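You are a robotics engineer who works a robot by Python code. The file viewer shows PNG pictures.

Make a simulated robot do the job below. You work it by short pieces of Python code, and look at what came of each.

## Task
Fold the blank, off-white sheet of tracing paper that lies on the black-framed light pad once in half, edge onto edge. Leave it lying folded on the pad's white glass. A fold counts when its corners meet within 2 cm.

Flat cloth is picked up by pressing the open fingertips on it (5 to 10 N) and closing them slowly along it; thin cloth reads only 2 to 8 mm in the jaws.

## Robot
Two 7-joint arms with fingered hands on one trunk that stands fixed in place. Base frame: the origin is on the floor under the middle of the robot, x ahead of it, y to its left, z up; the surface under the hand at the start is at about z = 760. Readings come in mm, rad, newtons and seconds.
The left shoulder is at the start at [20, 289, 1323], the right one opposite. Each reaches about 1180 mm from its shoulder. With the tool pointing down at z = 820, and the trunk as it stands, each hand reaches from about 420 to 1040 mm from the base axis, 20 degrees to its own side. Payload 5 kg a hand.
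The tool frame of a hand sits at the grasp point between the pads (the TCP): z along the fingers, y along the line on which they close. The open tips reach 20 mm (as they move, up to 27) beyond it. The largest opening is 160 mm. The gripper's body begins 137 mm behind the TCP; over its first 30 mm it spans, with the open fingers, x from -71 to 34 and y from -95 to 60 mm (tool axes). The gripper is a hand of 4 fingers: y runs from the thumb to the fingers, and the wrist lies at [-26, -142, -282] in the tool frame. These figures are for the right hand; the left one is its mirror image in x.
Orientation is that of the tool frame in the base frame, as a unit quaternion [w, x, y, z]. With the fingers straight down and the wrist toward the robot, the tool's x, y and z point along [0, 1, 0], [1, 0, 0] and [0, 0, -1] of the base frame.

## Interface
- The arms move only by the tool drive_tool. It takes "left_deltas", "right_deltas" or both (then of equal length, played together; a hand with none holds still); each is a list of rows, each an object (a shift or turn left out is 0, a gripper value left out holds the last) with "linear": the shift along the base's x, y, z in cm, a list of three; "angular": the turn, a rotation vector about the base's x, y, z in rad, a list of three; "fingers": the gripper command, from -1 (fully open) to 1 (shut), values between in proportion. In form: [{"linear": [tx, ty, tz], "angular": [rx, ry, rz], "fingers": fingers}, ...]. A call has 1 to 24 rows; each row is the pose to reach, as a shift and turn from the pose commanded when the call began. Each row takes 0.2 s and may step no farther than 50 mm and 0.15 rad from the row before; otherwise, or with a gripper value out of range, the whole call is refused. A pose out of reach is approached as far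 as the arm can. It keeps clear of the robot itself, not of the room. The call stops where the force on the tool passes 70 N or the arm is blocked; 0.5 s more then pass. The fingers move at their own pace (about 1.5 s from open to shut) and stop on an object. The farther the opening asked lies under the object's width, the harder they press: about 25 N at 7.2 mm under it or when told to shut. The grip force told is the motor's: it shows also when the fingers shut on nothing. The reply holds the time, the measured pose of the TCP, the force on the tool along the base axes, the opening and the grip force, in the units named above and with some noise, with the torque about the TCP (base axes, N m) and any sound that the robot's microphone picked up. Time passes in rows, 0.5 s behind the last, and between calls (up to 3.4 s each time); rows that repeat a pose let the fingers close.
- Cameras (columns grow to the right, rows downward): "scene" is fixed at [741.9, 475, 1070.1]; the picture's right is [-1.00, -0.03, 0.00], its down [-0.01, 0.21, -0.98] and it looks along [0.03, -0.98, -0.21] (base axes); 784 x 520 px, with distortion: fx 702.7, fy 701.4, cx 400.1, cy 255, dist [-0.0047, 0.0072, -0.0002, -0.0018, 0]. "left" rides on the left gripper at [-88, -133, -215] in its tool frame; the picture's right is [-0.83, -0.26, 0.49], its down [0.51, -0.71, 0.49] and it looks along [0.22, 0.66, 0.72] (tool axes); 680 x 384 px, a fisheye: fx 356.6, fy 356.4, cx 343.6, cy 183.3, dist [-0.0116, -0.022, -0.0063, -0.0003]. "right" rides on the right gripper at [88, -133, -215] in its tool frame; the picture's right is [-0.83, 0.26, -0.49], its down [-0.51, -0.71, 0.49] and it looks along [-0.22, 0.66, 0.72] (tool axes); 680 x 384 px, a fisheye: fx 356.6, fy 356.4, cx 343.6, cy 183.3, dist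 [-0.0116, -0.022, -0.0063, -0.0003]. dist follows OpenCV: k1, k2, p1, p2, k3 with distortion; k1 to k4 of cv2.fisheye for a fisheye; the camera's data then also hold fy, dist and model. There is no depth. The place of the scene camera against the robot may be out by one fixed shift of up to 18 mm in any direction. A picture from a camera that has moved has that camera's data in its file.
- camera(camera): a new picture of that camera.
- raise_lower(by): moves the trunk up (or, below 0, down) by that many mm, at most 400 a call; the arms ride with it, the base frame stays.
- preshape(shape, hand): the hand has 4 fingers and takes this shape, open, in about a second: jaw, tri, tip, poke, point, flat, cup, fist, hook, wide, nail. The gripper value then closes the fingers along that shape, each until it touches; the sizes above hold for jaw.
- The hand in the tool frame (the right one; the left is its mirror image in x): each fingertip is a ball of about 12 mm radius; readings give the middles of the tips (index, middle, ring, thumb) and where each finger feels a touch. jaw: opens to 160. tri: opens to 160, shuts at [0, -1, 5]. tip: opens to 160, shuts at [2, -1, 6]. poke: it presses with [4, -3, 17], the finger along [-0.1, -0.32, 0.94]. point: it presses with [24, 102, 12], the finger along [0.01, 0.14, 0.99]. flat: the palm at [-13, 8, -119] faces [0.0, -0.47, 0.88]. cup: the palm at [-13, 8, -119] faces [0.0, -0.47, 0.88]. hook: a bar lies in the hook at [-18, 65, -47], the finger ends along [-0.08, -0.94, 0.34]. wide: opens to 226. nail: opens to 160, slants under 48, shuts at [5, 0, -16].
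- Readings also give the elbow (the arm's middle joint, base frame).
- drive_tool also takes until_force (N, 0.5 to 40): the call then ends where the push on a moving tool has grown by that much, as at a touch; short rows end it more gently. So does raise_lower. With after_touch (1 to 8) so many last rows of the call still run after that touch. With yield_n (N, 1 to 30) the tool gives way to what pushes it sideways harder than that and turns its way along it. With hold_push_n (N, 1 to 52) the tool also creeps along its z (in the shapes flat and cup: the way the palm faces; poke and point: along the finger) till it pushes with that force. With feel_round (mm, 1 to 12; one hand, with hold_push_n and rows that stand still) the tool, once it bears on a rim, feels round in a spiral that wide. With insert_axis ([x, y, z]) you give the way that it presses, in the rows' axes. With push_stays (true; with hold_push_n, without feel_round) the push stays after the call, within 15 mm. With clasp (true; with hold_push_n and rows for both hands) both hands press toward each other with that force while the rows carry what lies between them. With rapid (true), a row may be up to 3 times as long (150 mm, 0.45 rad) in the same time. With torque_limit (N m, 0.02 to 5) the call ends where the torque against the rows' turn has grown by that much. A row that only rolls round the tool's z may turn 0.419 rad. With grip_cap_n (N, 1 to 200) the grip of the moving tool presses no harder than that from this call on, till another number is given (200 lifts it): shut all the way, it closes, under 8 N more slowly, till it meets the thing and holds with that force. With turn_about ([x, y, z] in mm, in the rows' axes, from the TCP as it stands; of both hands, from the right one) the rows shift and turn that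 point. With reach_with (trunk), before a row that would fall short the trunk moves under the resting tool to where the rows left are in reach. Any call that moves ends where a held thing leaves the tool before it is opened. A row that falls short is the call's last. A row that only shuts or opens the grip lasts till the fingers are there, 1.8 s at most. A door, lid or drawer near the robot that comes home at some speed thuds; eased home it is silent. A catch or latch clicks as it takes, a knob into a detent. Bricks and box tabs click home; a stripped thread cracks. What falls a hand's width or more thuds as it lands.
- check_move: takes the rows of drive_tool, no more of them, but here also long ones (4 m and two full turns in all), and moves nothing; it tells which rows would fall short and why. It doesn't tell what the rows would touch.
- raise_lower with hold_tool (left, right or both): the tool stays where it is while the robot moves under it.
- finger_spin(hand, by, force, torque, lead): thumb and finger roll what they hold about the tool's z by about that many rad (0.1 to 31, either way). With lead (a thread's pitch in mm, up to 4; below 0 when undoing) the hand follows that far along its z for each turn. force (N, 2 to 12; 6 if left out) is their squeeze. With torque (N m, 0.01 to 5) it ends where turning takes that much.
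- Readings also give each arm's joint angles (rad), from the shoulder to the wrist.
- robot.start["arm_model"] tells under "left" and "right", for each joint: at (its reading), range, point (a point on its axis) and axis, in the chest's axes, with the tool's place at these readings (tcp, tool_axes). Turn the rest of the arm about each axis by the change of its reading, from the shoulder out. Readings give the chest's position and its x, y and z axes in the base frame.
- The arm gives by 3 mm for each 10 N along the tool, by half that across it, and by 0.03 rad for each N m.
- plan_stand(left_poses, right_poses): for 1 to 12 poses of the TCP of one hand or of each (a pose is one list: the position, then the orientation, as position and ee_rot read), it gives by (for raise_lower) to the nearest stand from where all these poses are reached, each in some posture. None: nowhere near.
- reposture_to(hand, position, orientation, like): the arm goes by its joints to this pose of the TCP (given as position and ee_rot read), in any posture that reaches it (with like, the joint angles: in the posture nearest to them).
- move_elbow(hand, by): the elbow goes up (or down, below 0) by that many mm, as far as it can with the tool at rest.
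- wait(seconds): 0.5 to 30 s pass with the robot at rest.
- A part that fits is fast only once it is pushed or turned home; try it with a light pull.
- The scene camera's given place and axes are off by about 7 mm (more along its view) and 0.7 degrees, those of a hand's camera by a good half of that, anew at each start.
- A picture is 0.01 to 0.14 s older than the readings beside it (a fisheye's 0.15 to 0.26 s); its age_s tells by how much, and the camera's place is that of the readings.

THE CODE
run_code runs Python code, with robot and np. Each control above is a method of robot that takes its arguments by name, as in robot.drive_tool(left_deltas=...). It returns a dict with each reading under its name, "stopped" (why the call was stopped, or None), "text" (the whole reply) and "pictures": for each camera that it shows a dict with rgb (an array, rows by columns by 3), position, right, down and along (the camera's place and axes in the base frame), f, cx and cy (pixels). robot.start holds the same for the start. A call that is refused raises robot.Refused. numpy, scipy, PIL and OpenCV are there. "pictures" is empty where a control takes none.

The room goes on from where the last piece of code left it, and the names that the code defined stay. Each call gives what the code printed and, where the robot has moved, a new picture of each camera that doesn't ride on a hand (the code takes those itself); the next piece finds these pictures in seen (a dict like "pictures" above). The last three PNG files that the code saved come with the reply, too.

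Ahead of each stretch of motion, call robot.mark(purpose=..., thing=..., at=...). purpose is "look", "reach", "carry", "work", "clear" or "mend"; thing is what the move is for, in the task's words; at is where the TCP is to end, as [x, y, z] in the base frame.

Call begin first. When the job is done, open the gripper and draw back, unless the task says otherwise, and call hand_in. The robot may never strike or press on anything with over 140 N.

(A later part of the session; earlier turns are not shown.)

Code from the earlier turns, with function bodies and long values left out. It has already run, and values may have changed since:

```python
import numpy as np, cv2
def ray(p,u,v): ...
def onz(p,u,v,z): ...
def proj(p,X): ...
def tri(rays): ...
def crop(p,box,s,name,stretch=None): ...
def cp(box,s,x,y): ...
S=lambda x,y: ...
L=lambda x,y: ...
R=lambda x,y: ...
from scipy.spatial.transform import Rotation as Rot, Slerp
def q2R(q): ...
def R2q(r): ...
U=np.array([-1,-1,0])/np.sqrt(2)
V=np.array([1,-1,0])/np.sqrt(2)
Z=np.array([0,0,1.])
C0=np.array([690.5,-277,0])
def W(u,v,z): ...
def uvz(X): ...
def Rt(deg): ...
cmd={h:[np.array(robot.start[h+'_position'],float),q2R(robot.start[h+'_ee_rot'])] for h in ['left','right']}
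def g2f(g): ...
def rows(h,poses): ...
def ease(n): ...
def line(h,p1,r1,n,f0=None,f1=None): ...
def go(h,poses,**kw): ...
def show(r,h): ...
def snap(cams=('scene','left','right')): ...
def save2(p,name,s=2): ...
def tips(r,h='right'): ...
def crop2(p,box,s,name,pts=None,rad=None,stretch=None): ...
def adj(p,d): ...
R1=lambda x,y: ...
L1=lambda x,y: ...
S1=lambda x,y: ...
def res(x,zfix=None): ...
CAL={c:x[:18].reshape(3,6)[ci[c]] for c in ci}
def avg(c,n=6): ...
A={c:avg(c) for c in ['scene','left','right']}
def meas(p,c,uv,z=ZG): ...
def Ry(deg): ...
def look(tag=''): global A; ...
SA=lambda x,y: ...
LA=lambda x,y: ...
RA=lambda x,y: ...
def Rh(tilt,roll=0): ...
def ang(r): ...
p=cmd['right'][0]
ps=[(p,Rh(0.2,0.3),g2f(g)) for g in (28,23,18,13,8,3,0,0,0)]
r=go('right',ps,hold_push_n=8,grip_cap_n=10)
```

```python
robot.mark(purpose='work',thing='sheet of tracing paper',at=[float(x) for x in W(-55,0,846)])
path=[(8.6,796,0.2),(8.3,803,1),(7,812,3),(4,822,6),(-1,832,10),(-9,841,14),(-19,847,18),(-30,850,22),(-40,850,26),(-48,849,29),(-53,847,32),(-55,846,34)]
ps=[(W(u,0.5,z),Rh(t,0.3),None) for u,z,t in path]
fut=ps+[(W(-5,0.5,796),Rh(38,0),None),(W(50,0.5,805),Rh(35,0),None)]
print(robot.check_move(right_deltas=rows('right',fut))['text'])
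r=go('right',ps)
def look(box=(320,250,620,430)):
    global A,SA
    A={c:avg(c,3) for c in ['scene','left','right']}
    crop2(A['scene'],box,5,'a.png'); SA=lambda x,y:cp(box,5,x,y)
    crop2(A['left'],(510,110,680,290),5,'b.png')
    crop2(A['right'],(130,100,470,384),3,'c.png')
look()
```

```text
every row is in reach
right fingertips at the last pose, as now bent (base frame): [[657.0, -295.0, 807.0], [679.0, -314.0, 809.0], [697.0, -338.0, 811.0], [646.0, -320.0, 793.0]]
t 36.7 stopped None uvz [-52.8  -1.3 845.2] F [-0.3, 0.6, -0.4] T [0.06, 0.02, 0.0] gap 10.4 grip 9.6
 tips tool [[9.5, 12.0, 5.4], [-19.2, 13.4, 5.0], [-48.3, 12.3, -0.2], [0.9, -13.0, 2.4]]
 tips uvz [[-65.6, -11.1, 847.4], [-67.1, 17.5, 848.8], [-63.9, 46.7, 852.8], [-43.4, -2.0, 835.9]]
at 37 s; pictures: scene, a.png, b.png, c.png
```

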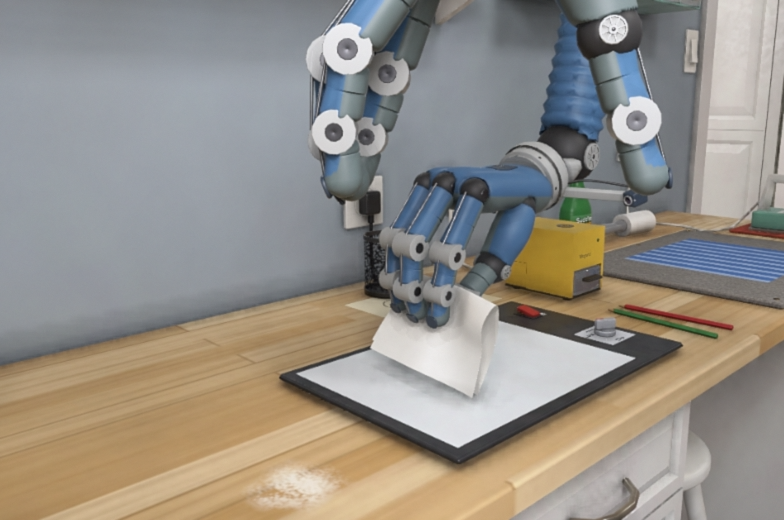

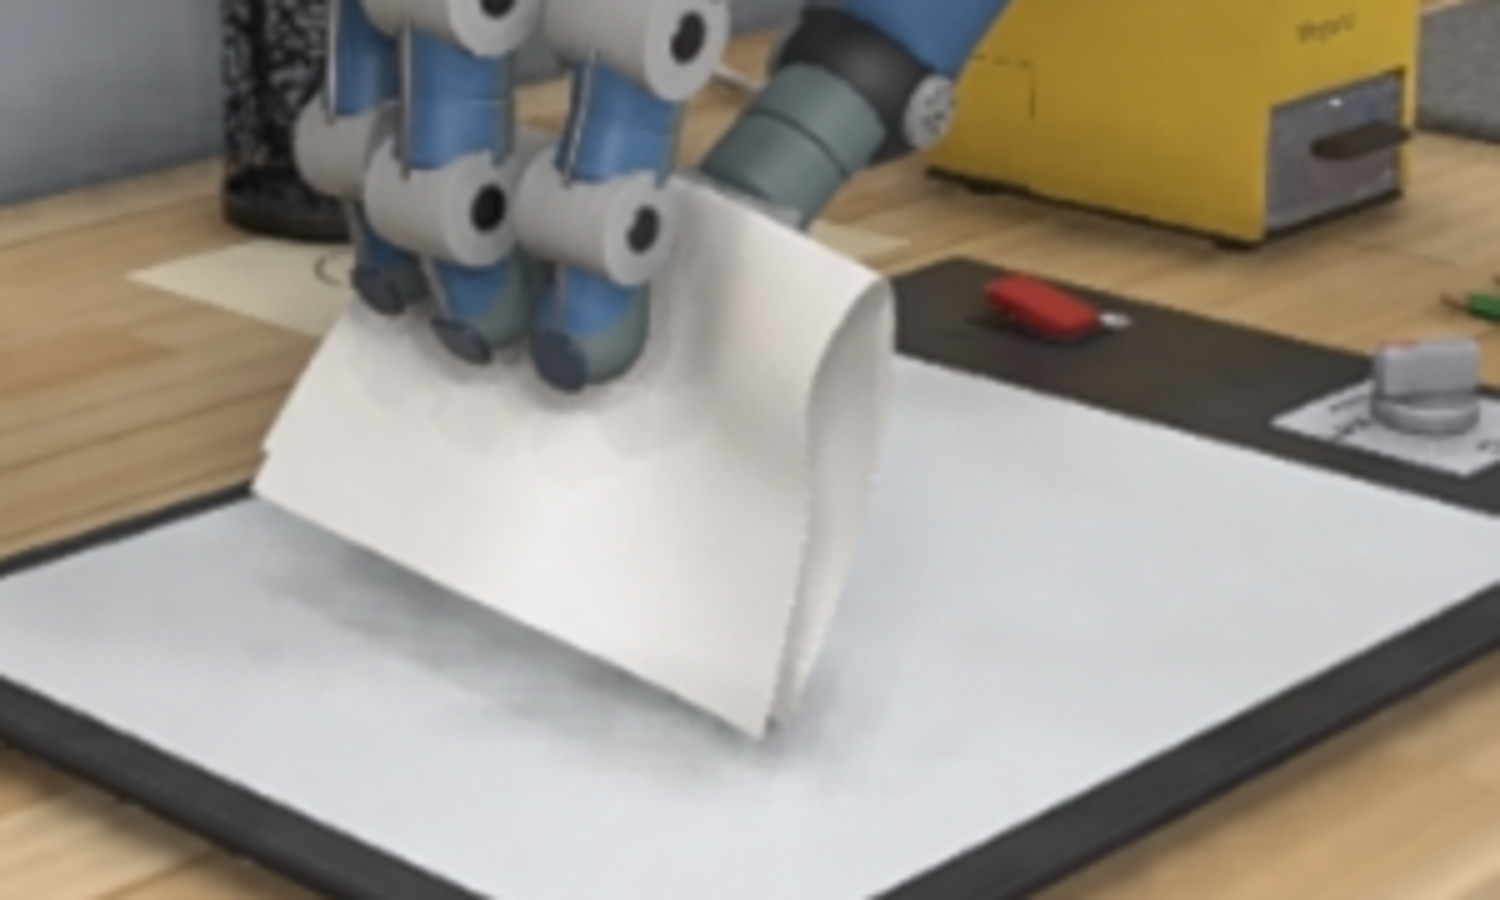

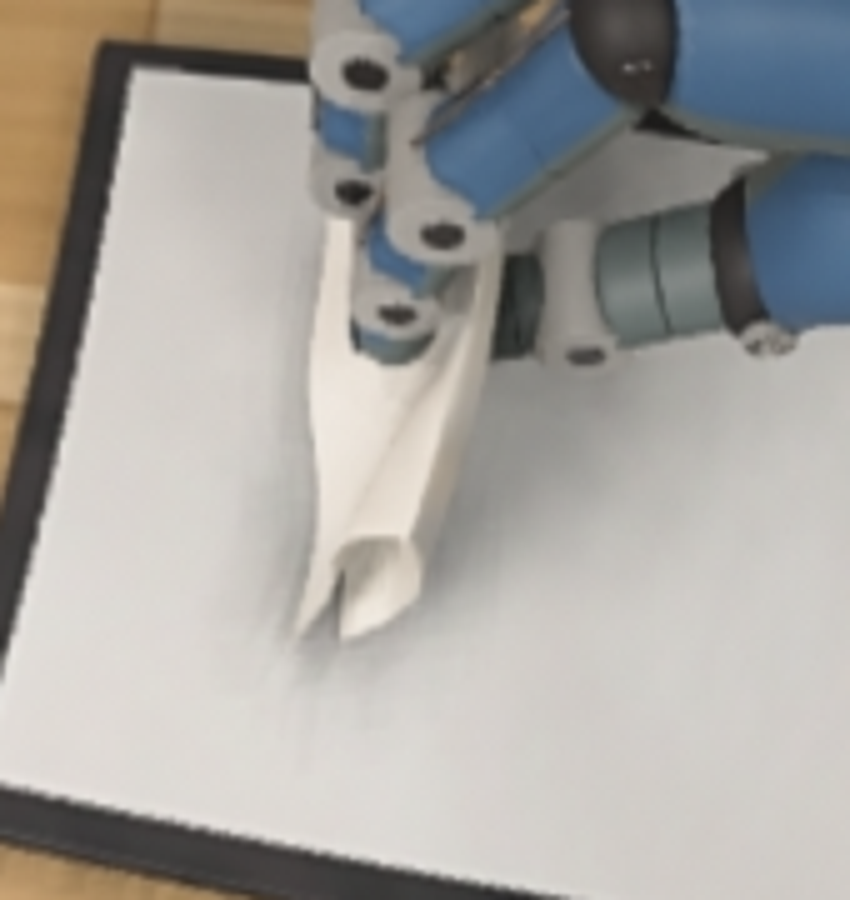

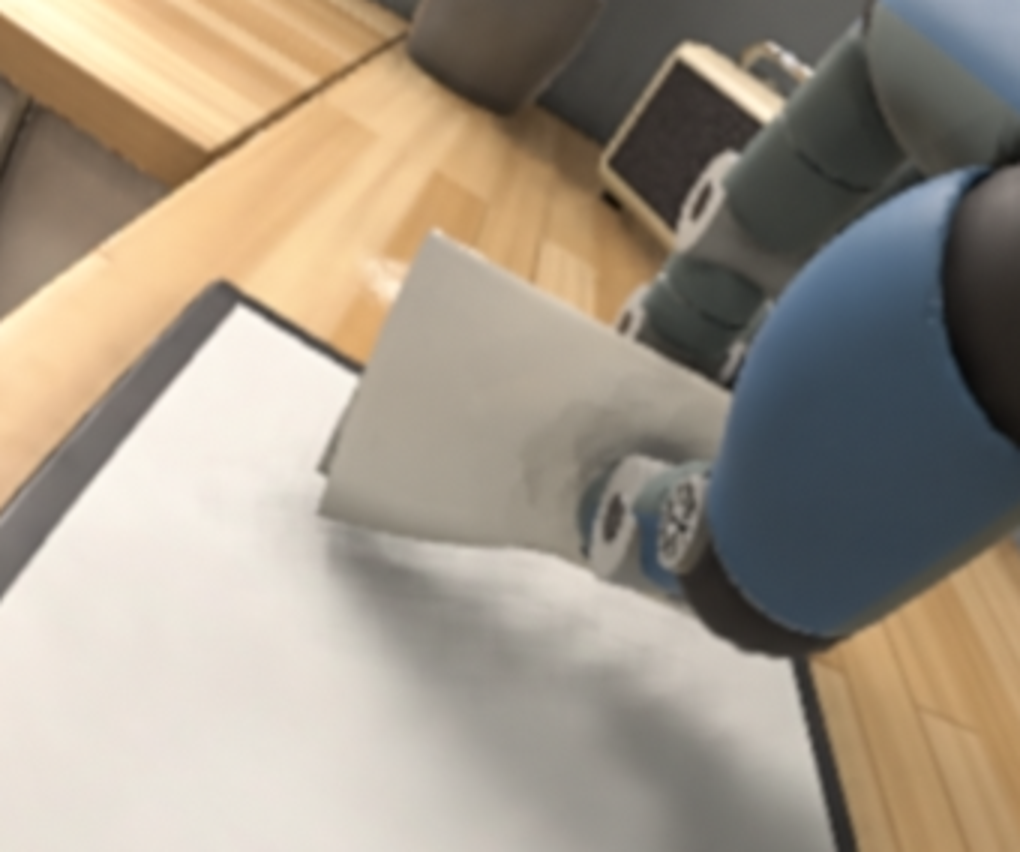

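```python
def tri3(**o):
    f=dict(scene=SA,left=LA,right=RA)
    X,e=tri([ray(adj(A[c],CAL[c]),*f[c](*xy)) for c,xy in o.items()]); return uvz(X),e
print('near top',tri3(scene=(763,742),left=(295,645),right=(316,470)))
print('near bottom',tri3(scene=(783,728),left=(342,643),right=(318,515)))
print('near apex',tri3(scene=(882,280),left=(410,538),right=(433,232)))
for nm,xy in dict(far1=(251,492),far2=(262,447)).items():
    o,d=ray(adj(A['scene'],CAL['scene']),*SA(*xy))
    for v in (65,72): 
        t=(v-(o-C0)@V)/(d@V); print(nm,uvz(o+d*t))
```

```text
near top (array([-79.6, -71.4, 778.4]), [0.7, 0.8, 0.8])
near bottom (array([-66.1, -65.8, 774.5]), [1.0, 0.9, 0.2])
near apex (array([-54.9, -78. , 868.1]), [1.0, 0.6, 1.1])
far1 [-94.1  65.  798.7]
far1 [-88.   72.  795.4]
far2 [-90.7  65.  808.4]
far2 [-84.5  72.  805.1]
at 37 s; pictures: none, as the robot has not moved
```

```python
robot.mark(purpose='reach',thing='sheet of tracing paper',at=[float(x) for x in W(-55,-70,835)])
rl=robot.preshape(shape='poke',hand='left'); show(rl,'left')
cmd['left']=[np.array(rl['left_position']),q2R(rl['left_ee_rot'])]
def RL(phi,tilt,roll=0):
    y=np.array([np.cos(np.radians(phi)),np.sin(np.radians(phi)),0]); z=-Z; x=np.cross(y,z)
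    B=Rot.from_matrix(np.stack([x,y,z],1))
    return B*Rot.from_rotvec([0,np.radians(roll),0])*Rot.from_rotvec([-np.radians(tilt),0,0])
RLh=RL(-75,28)
print('left axes in U,V,Z',[[round(float(a@b),2) for b in (U,V,Z)] for a in RLh.as_matrix().T])
TIPL=np.array([-4,-3,17.])
def Ltcp(tip,Rm=RLh): return np.array(tip)-Rm.apply(TIPL)
for nm,pt in dict(cam=[-88,-133,-215],wrist=[26,-142,-282],knuckle=[-11,67,-70],thumbbase=[-39,-89,-137]).items(): print(nm,uvz(Ltcp(W(-48,-60,774))+RLh.apply(pt)))
for i,t_ in enumerate(rl['left_fingertips']): print('tip',i,uvz(Ltcp(W(-48,-60,774))+RLh.apply(t_)))
rp=[(W(4,0.5,801),Rh(36,0),None)]*3
lp=[(Ltcp(W(-100,-100,900)),RLh,None),(Ltcp(W(-60,-68,820)),RLh,None),(Ltcp(W(-48,-60,774)),RLh,None)]
print(robot.check_move(left_deltas=rows('left',lp),right_deltas=rows('right',rp))['text'])
```

```text
t 38.3 stopped None uvz [-230.2 -218.6 1024.5] F [-0.3, -0.7, 0.3] T [-0.03, 0.02, 0.01] gap 0.2 grip 0.1
 tips tool [[-7.2, -6.6, 2.0], [16.0, -5.5, -64.9], [44.9, -11.1, -80.2], [-28.8, 9.0, -56.0]]
 tips uvz [[-220.4, -218.2, 1022.5], [-237.7, -234.1, 1089.3], [-254.5, -258.4, 1104.5], [-215.9, -192.3, 1080.7]]
left axes in U,V,Z [[-0.87, 0.5, -0.0], [0.44, 0.76, 0.47], [0.23, 0.41, -0.88]]
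cam [ -87.1 -295.7  917.8]
wrist [-205.5 -272.9  972.7]
knuckle [-31.5 -45.3 883.7]
thumbbase [ -91.8 -205.9  869.6]
tip 0 [-50.3 -70.5 785.6]
tip 1 [-85.6 -85.2 845.1]
tip 2 [-116.7  -81.3  856. ]
tip 3 [-38.4 -92.9 844.1]
every row is in reach
left fingertips at the last pose, as now bent (base frame): [[676.0, -191.0, 784.0], [691.0, -156.0, 844.0], [715.0, -135.0, 854.0], [651.0, -183.0, 843.0]]
right fingertips at the last pose, as now bent (base frame): [[688.0, -264.0, 802.0], [710.0, -283.0, 803.0], [728.0, -306.0, 806.0], [680.0, -286.0, 790.0]]
at 38 s; pictures: scene
```

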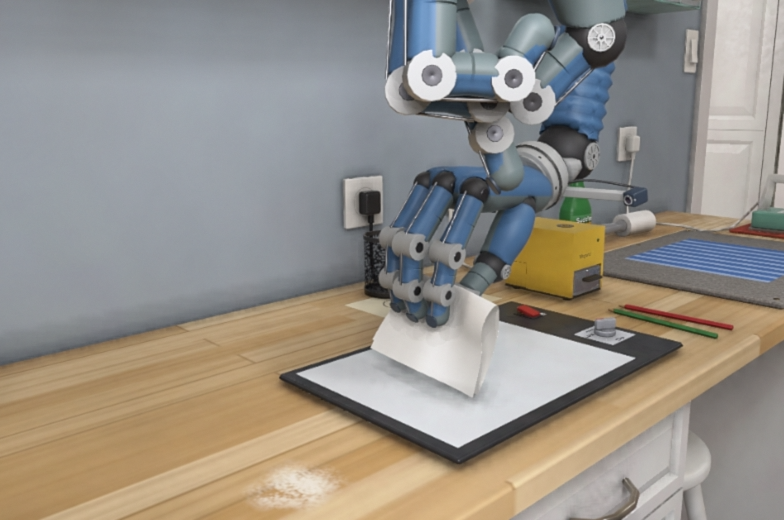

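```python
def go2(lp,rp,**kw):
    r=robot.drive_tool(left_deltas=rows('left',lp),right_deltas=rows('right',rp),**kw)
    for h,ps_ in (('left',lp),('right',rp)):
        if r['stopped'] or kw.get('hold_push_n') or kw.get('until_force'): cmd[h]=[np.array(r[h+'_position'],float),q2R(r[h+'_ee_rot'])]
        else: cmd[h]=[np.array(ps_[-1][0],float),ps_[-1][1]]
        show(r,h)
    return r
robot.mark(purpose='carry',thing='sheet of tracing paper',at=[float(x) for x in W(6,0.5,801)])
path=[(-52,845.5,34),(-46,843,34.5),(-39,839.5,35),(-32,835,35.5),(-25,829.5,36),(-18,823.5,36),(-12,817.5,36),(-6.5,812,36),(-2,807.5,36),(1.5,804.3,36),(4,802.3,36),(5.5,801.3,36),(6,801,36),(6,801,36)]
rp=[(W(u,0.5,z),Rh(t,0.3),None) for u,z,t in path]
lp=line('left',Ltcp(W(-68,-85,825)),RLh,14)
r=go2(lp,rp)
def look(box=(320,250,620,430)):
    global A,SA,LA,RA
    A={c:avg(c,3) for c in ['scene','left','right']}
    crop2(A['scene'],box,5,'a.png'); SA=lambda x,y:cp(box,5,x,y)
    crop2(A['left'],(230,80,630,384),3,'b.png'); LA=lambda x,y:cp((230,80),3,x,y)
    crop2(A['right'],(130,100,470,384),3,'c.png'); RA=lambda x,y:cp((130,100),3,x,y)
look()
```

```text
t 42.7 stopped None uvz [-74.9 -88.2 841.2] F [0.4, -1.0, 0.8] T [0.01, 0.0, -0.04] gap 0.2 grip 0.0
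 tips tool [[-5.3, 1.8, 5.1], [16.2, -6.8, -74.4], [45.1, -11.4, -85.8], [-10.3, -4.6, -64.8]]
 tips uvz [[-68.3, -87.4, 837.6], [-110.0, -115.7, 903.3], [-139.8, -109.4, 910.9], [-83.7, -123.4, 896.0]]
t 42.7 stopped None uvz [  5.8  -1.6 798.6] F [-0.2, 0.5, 0.4] T [0.02, -0.01, -0.03] gap 10.4 grip 9.8
 tips tool [[10.7, 12.7, 4.8], [-19.2, 13.4, 5.0], [-48.3, 12.3, -0.2], [0.9, -13.0, 2.4]]
 tips uvz [[-7.1, -12.5, 802.2], [-8.3, 17.4, 802.6], [-4.7, 46.5, 806.4], [14.9, -2.3, 789.0]]
at 43 s; pictures: scene, a.png, b.png, c.png
```

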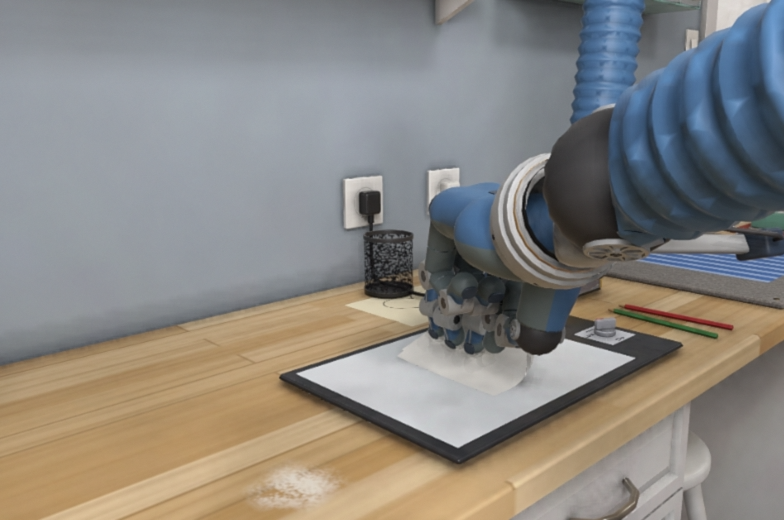

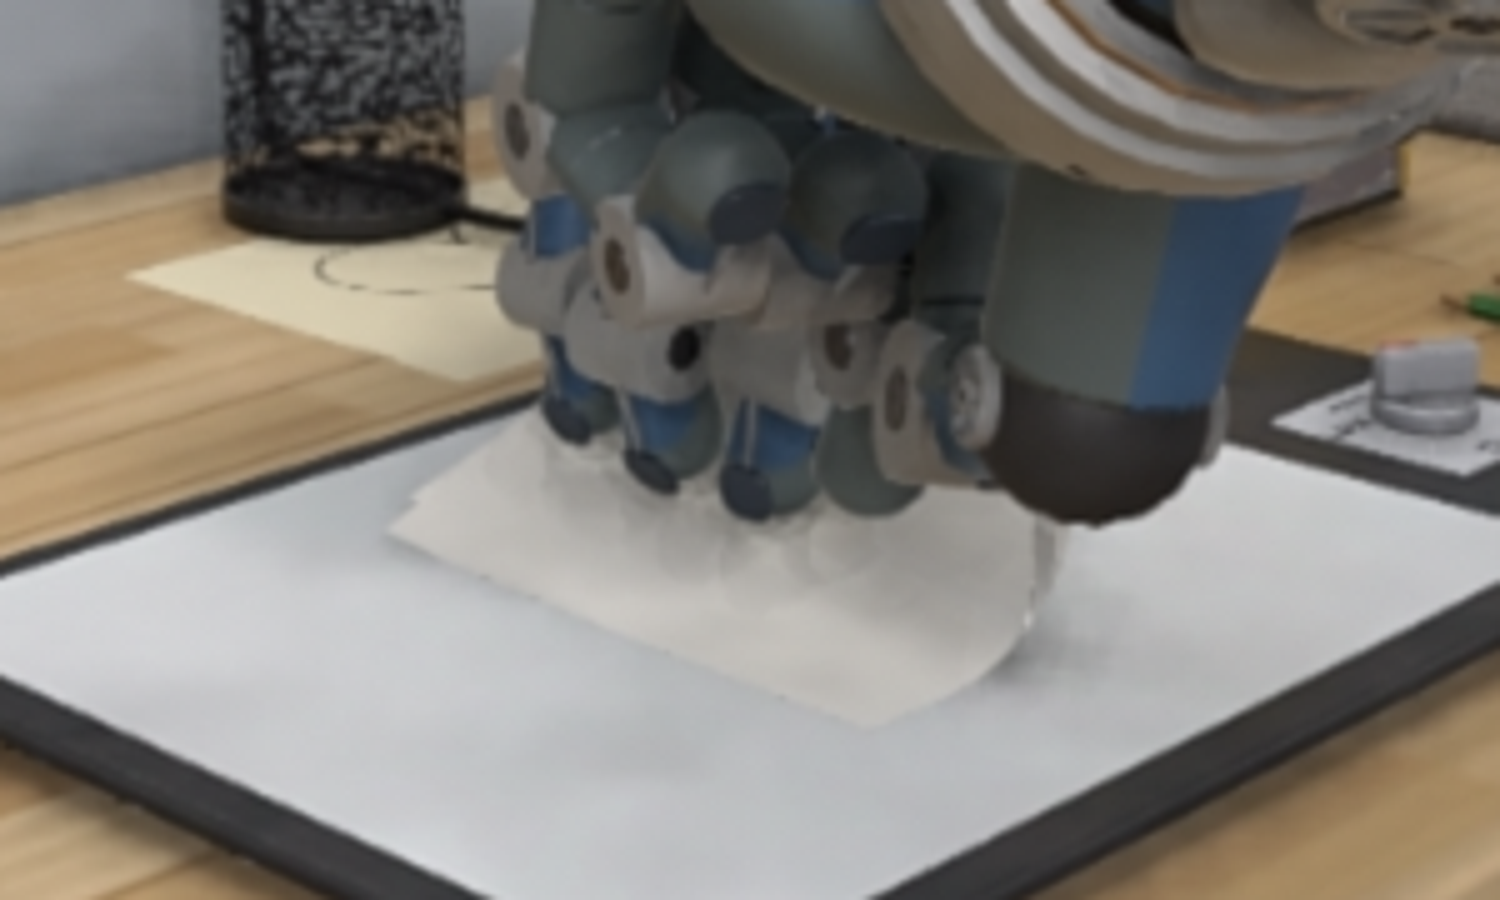

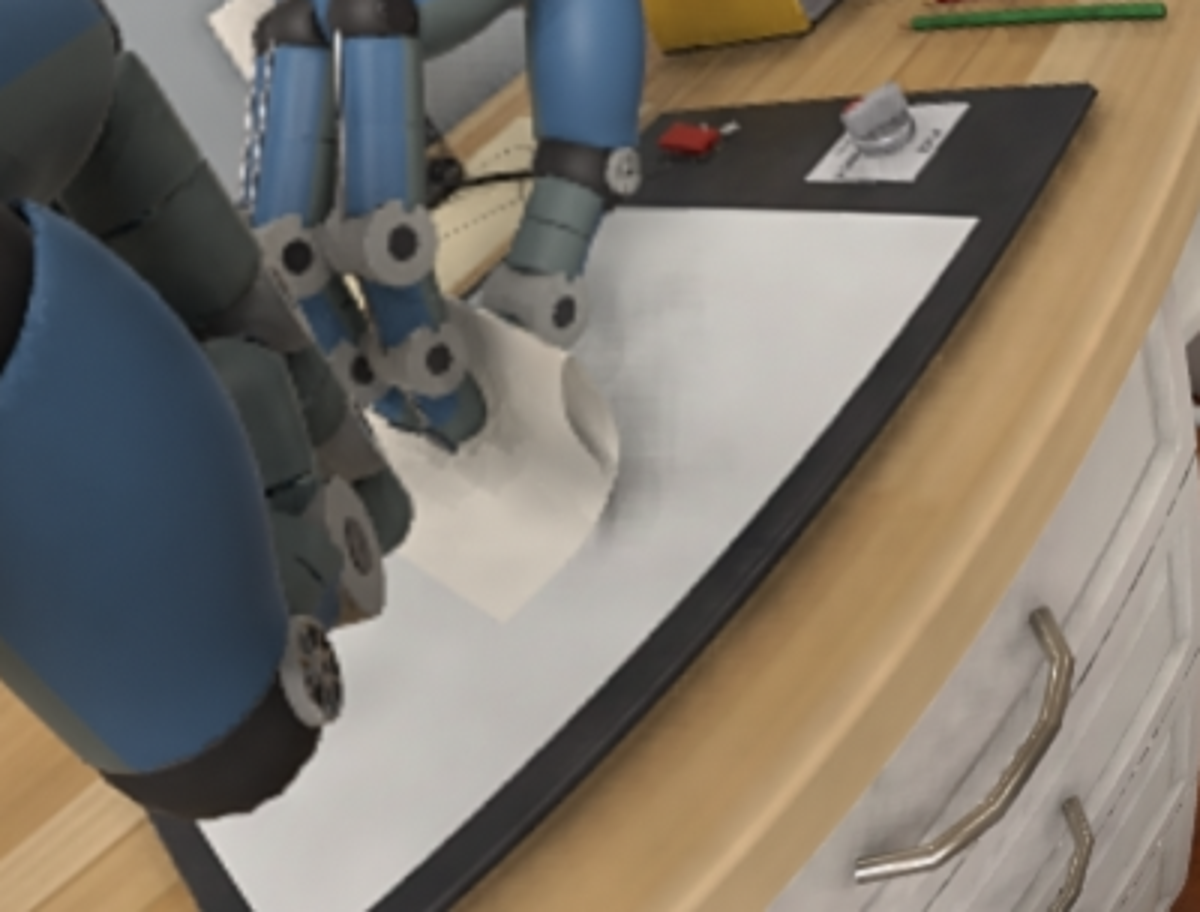

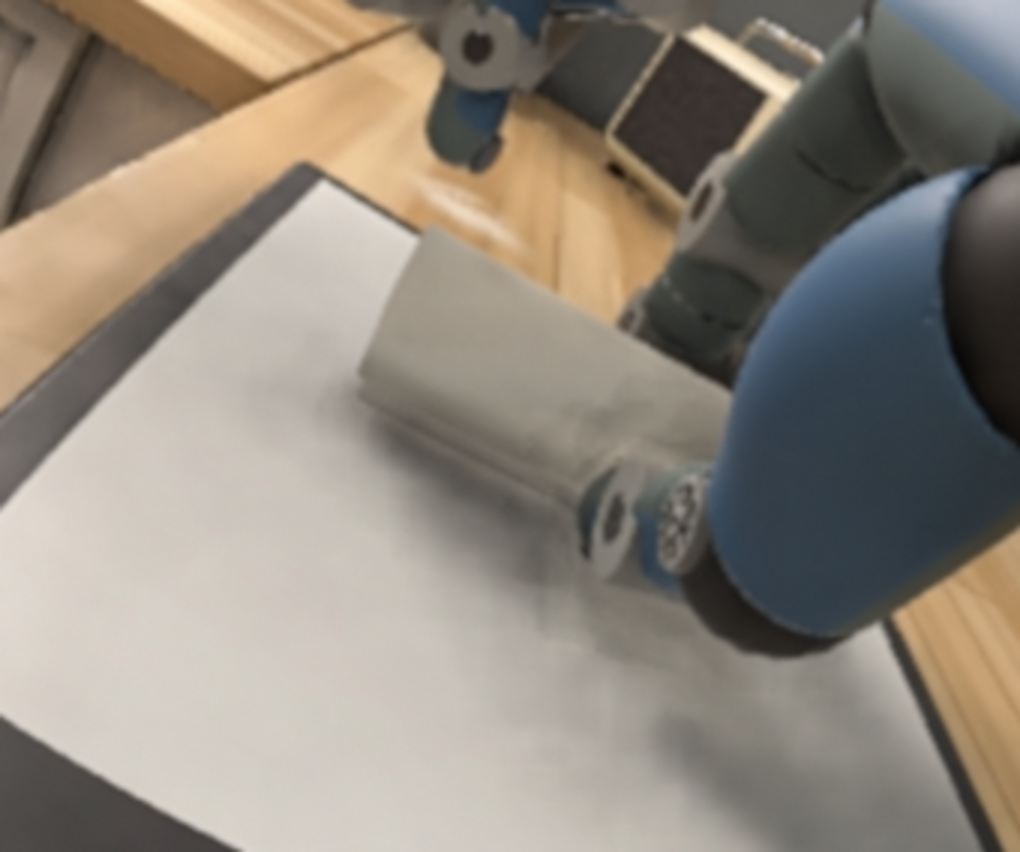

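```python
print('near',tri3(scene=(876,727),left=(503,622)),uvz(meas(A['scene'],'scene',SA(876,727),775)),uvz(meas(A['left'],'left',LA(503,622),775)))
print('edge pt',uvz(meas(A['left'],'left',LA(395,553),775)),uvz(meas(A['scene'],'scene',SA(650,640),775)))
print('far',uvz(meas(A['scene'],'scene',SA(387,530),775)),uvz(meas(A['scene'],'scene',SA(412,497),775)))
print('near apex',tri3(left=(572,352),right=(430,229)))
print('near bulge',tri3(left=(618,455),right=(358,380)))
B=avg('left',8); crop2(B,(350,170,460,300),9,'a.png',stretch=(110,215))
B=avg('scene',8); crop2(B,(385,325,545,405),9,'b.png',stretch=(130,225))
```

```text
near (array([-50.9, -76.4, 773.6]), [0.2, 0.2]) [-53.2 -78.1 775. ] [-51.4 -78.5 775. ]
edge pt [-50.2  -8.5 775. ] [-51.6 -15.4 775. ]
far [-45.6  72.6 775. ] [-25.9  84.5 775. ]
near apex (array([ 11.1, -80.7, 825. ]), [0.4, 0.4])
near bulge (array([  9.6, -76.1, 783.6]), [1.8, 1.8])
at 43 s; pictures: a.png, b.png
```

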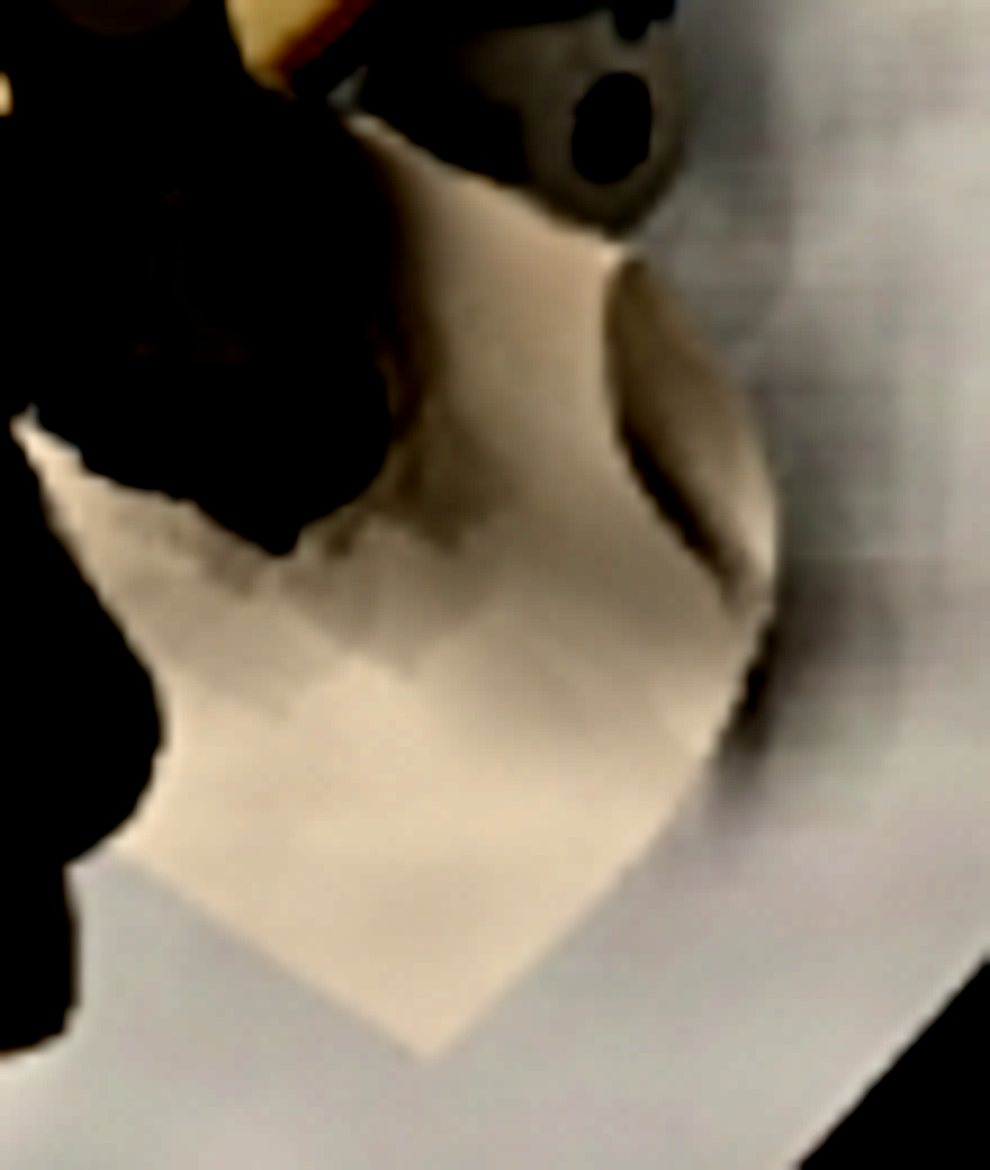

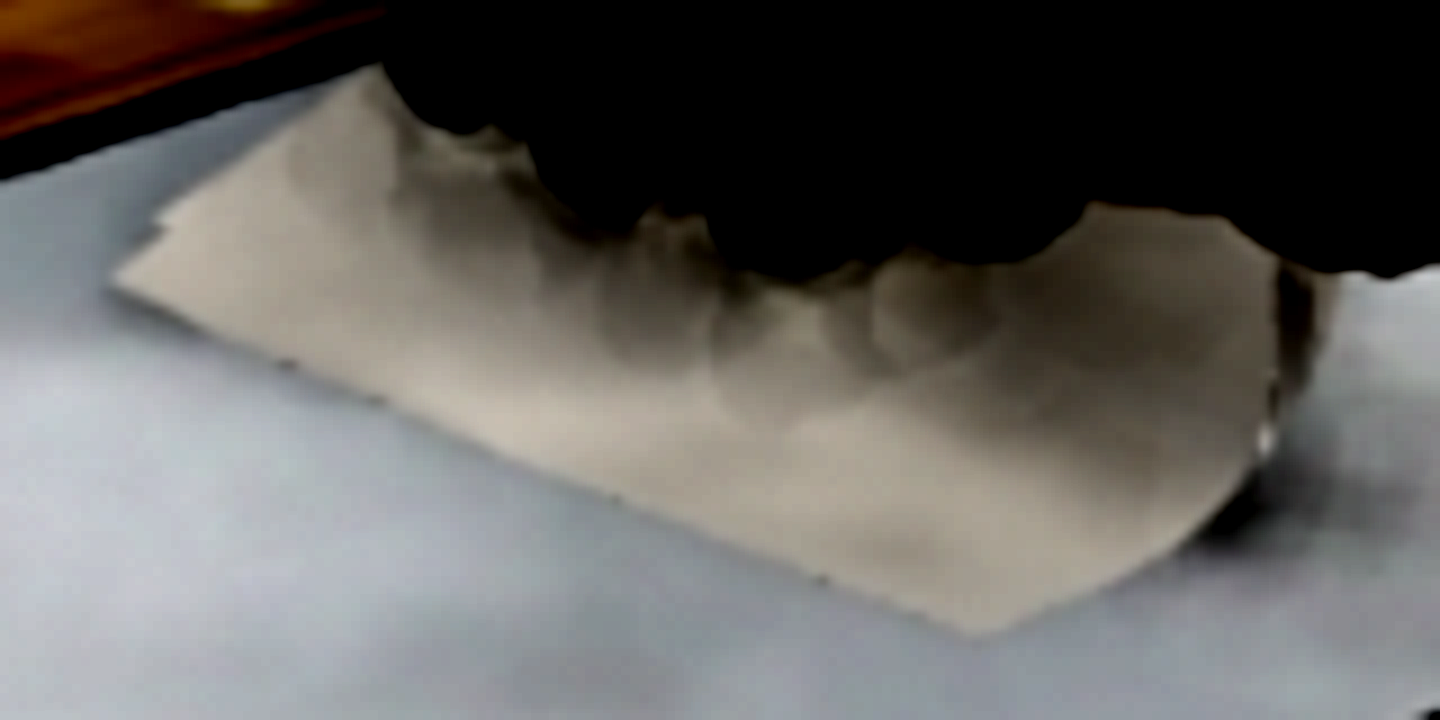

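```python
BALL=np.array([-5.3,1.8,5.1])
def Lb(c,Rm=RLh): return np.array(c)-Rm.apply(BALL)
tl=Lb(W(-33,-58,787))
robot.mark(purpose='reach',thing='sheet of tracing paper',at=[float(x) for x in tl])
lp=[(Lb(W(*c)),RLh,None) for c in [(-62,-82,834),(-53,-74,827),(-44,-67,818),(-38,-62,809),(-34.5,-59.5,801),(-33.5,-59,795)]]
print(robot.check_move(left_deltas=rows('left',lp+[(tl,RLh,None)]))['text'])
r=go('left',lp)
p=cmd['left'][0]
r=go('left',[(p-Z*d,RLh,None) for d in (2,4,5,5,5,5)],hold_push_n=4,push_stays=True)
look()
```

```text
every row is in reach
left fingertips at the last pose, as now bent (base frame): [[673.0, -212.0, 786.0], [682.0, -164.0, 851.0], [707.0, -146.0, 859.0], [658.0, -175.0, 844.0]]
t 44.4 stopped None uvz [-40.8 -60.  796.9] F [-0.1, 0.3, 0.2] T [-0.01, -0.02, 0.02] gap 0.2 grip 0.0
 tips tool [[-5.3, 1.8, 5.1], [16.2, -6.8, -74.4], [45.1, -11.4, -85.8], [-10.3, -4.6, -64.8]]
 tips uvz [[-34.2, -59.2, 793.3], [-75.9, -87.6, 859.0], [-105.7, -81.3, 866.6], [-49.7, -95.2, 851.7]]
t 45.8 stopped None uvz [-40.6 -59.5 789. ] F [-1.0, 1.2, 4.7] T [0.03, 0.02, -0.01] gap 0.2 grip 0.1
 tips tool [[-5.3, 1.8, 5.1], [16.2, -6.8, -74.4], [45.1, -11.4, -85.8], [-10.3, -4.6, -64.8]]
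 tips uvz [[-34.0, -58.7, 785.4], [-75.8, -87.0, 851.1], [-105.6, -80.7, 858.7], [-49.5, -94.7, 843.9]]
  | left_mean force: [-0.84, 0.83, 3.38]
  | right_mean force: [-0.07, 0.15, -0.13]
at 46 s; pictures: scene, a.png, b.png, c.png
```

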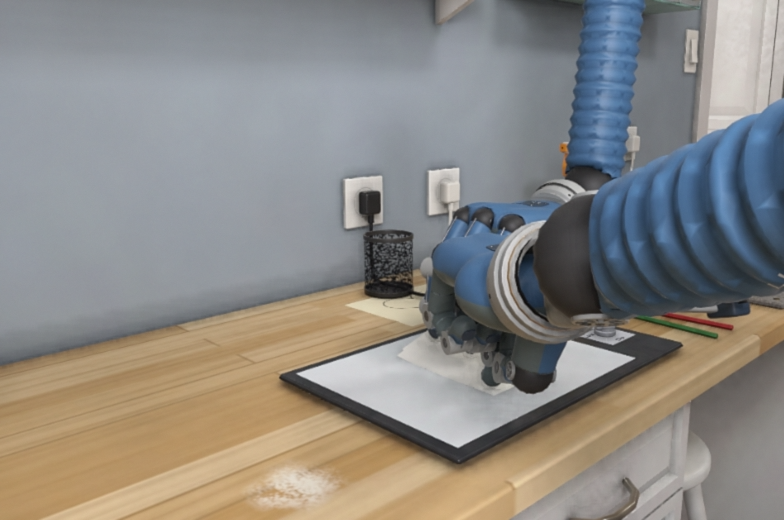

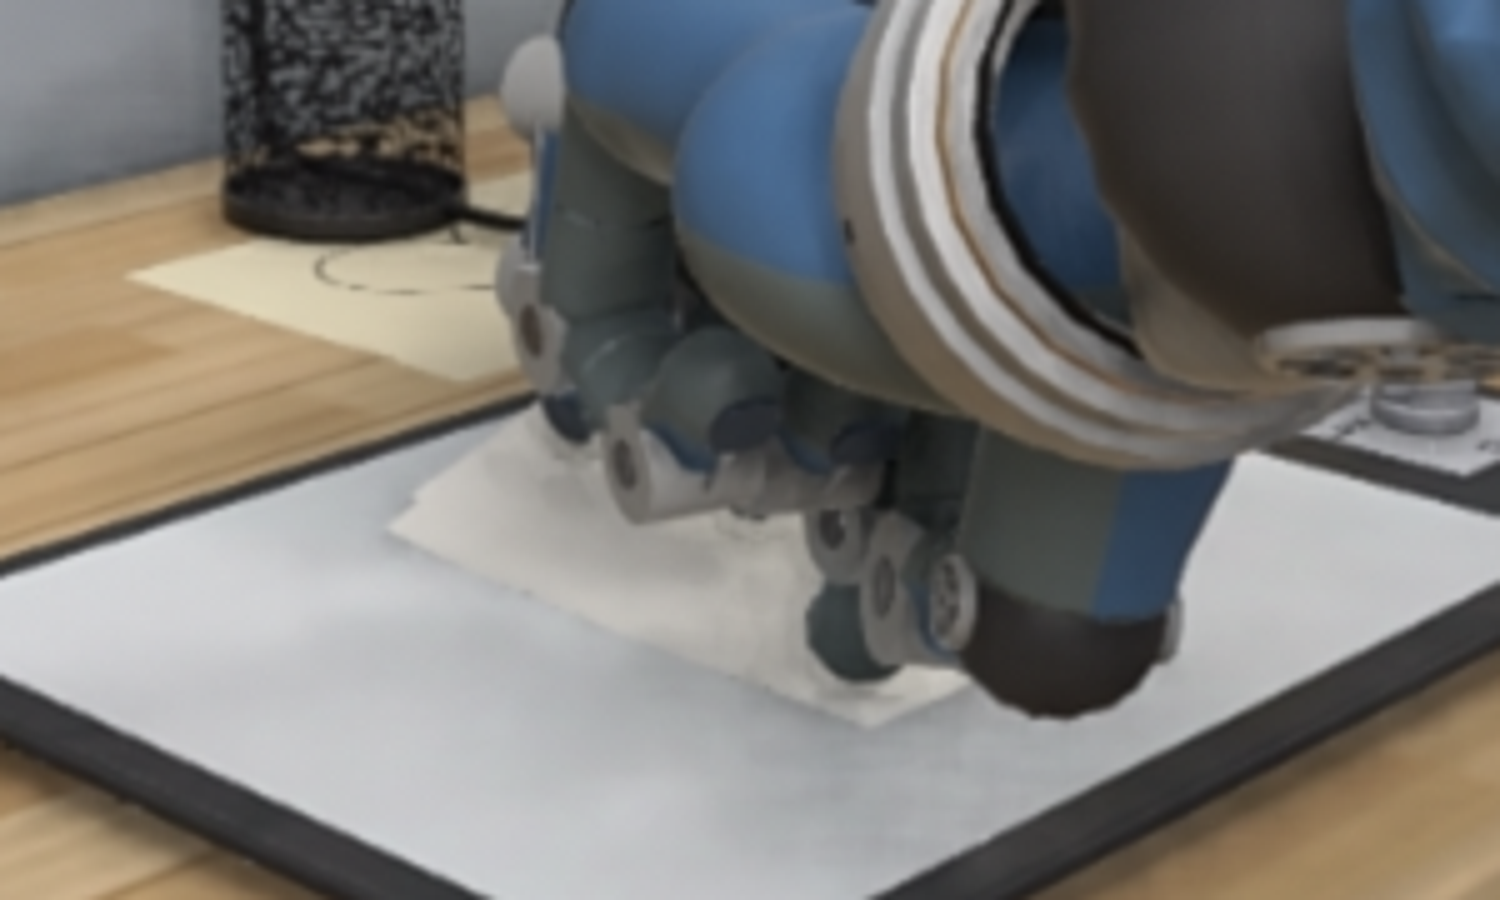

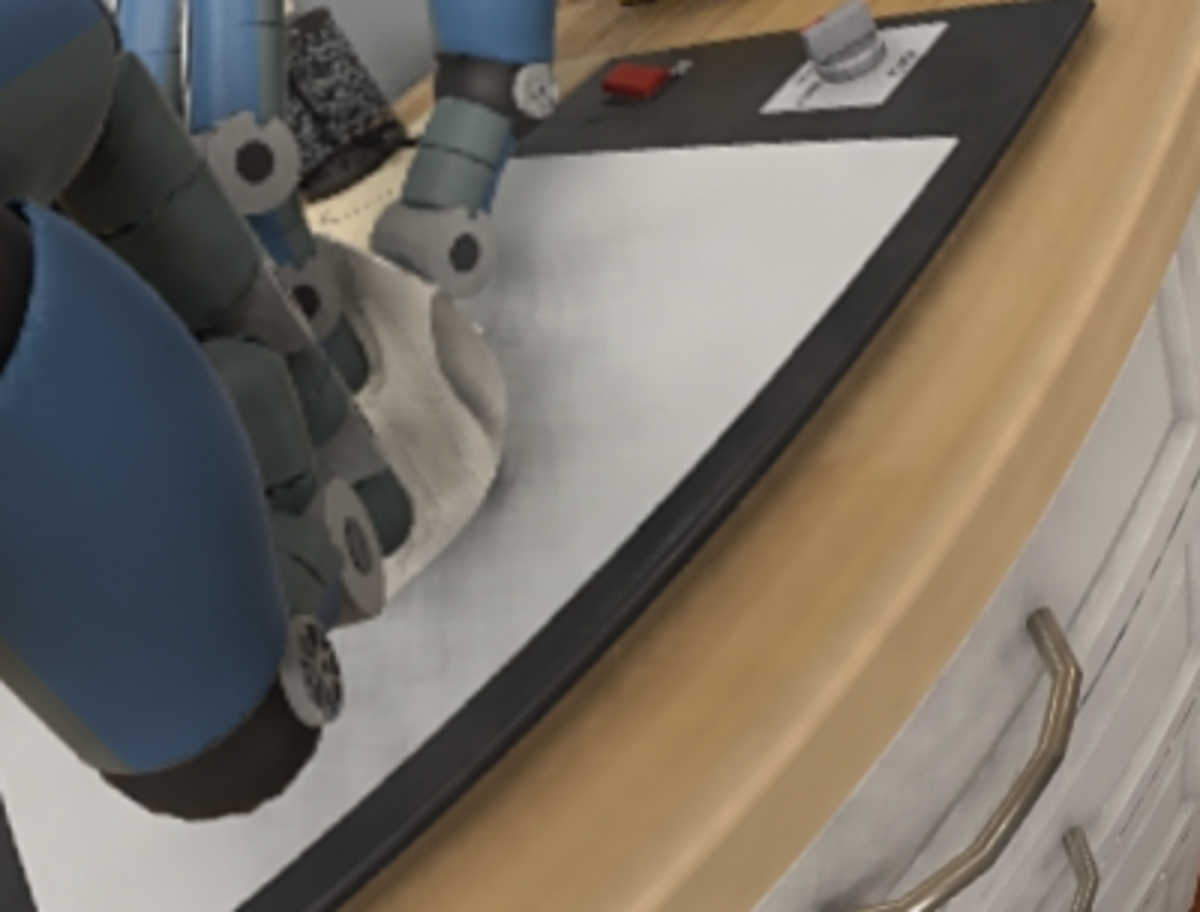

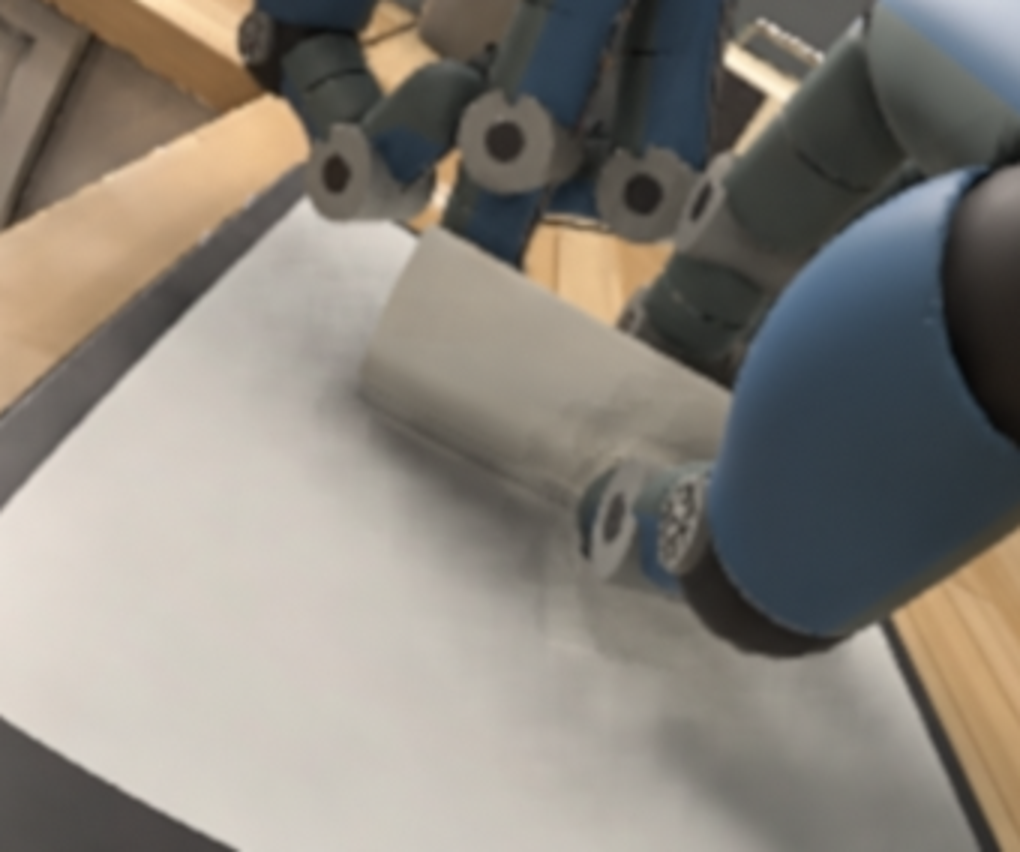

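```python
print('left index PIP',tri([ray(adj(A['right'],CAL['right']),*RA(507,143)),ray(adj(A['left'],CAL['left']),*LA(235,285))]))
def fromF(Fu,Fv,Fz,g,t,roll=0.3):
    Rm=Rh(t,roll); return (W(Fu,Fv,Fz)-Rm.apply([0,g/2+12.5,5.5]),Rm,g2f(g))
seq=[(-8,807,8,35),(-8,813,16,31),(-6,815,26,25),(-2,814,36,19),(4,812,45,14),(11,810,52,10.5),(18,808,57,8),(24,807,60,7),(27,807,60,7)]
rp=[fromF(u,0.3,z,g,t) for u,z,g,t in seq]
for (p_,Rm,f),s_ in zip(rp,seq): print(uvz(p_),'thumb',uvz(p_+Rm.apply([0,-s_[2]/2-13.5,3.5])))
print(robot.check_move(right_deltas=rows('right',rp))['text'])
robot.mark(purpose='clear',thing='sheet of tracing paper',at=[float(x) for x in rp[-1][0]])
r=go('right',rp); show(r,'left')
look()
```

```text
left index PIP (array([ 654.57768678, -208.87148923,  850.12495835]), [4.7, 4.7])
[8.70e+00 8.00e-01 8.02e+02] thumb [ 21.    1.2 789.1]
[ 12.4   0.9 807.2] thumb [ 29.    1.4 793.1]
[ 19.4   1.  809.2] thumb [ 42.    1.7 794.8]
[ 28.6   1.2 809.3] thumb [ 57.2   2.1 795.7]
[ 39.3   1.3 808.9] thumb [ 73.3   2.3 796.8]
[ 49.8   1.4 808.4] thumb [ 88.    2.5 797.8]
[ 59.4   1.5 807.7] thumb [100.4   2.7 798.4]
[ 66.8   1.5 807.3] thumb [109.6   2.7 798.5]
[ 69.8   1.5 807.3] thumb [112.6   2.7 798.5]
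every row is in reach
right fingertips at the last pose, as now bent (base frame): [[642.0, -310.0, 802.0], [664.0, -330.0, 802.0], [684.0, -352.0, 807.0], [632.0, -335.0, 802.0]]
t 48.2 stopped None uvz [ 70.4   1.8 804.5] F [-0.2, -0.7, 0.6] T [0.01, 0.0, 0.01] gap 57.1 grip 0.0
 tips tool [[10.7, 41.7, 6.2], [-18.9, 41.8, 5.8], [-48.0, 42.9, 0.8], [-0.7, -43.2, 5.2]]
 tips uvz [[28.4, -9.8, 803.4], [27.8, 19.8, 804.1], [26.7, 48.8, 809.6], [112.6, 3.5, 794.0]]
t 48.2 stopped None uvz [-40.4 -59.8 788.9] F [-1.7, 0.7, 4.8] T [0.0, 0.0, 0.0] gap 0.2 grip 0.1
 tips tool [[-4.9, 0.5, 5.4], [16.2, -6.8, -74.4], [45.1, -11.4, -85.8], [-10.2, -6.6, -64.8]]
 tips uvz [[-34.6, -59.6, 784.4], [-75.5, -87.4, 850.9], [-105.4, -81.1, 858.5], [-50.3, -96.5, 842.7]]
at 48 s; pictures: scene, a.png, b.png, c.png
```

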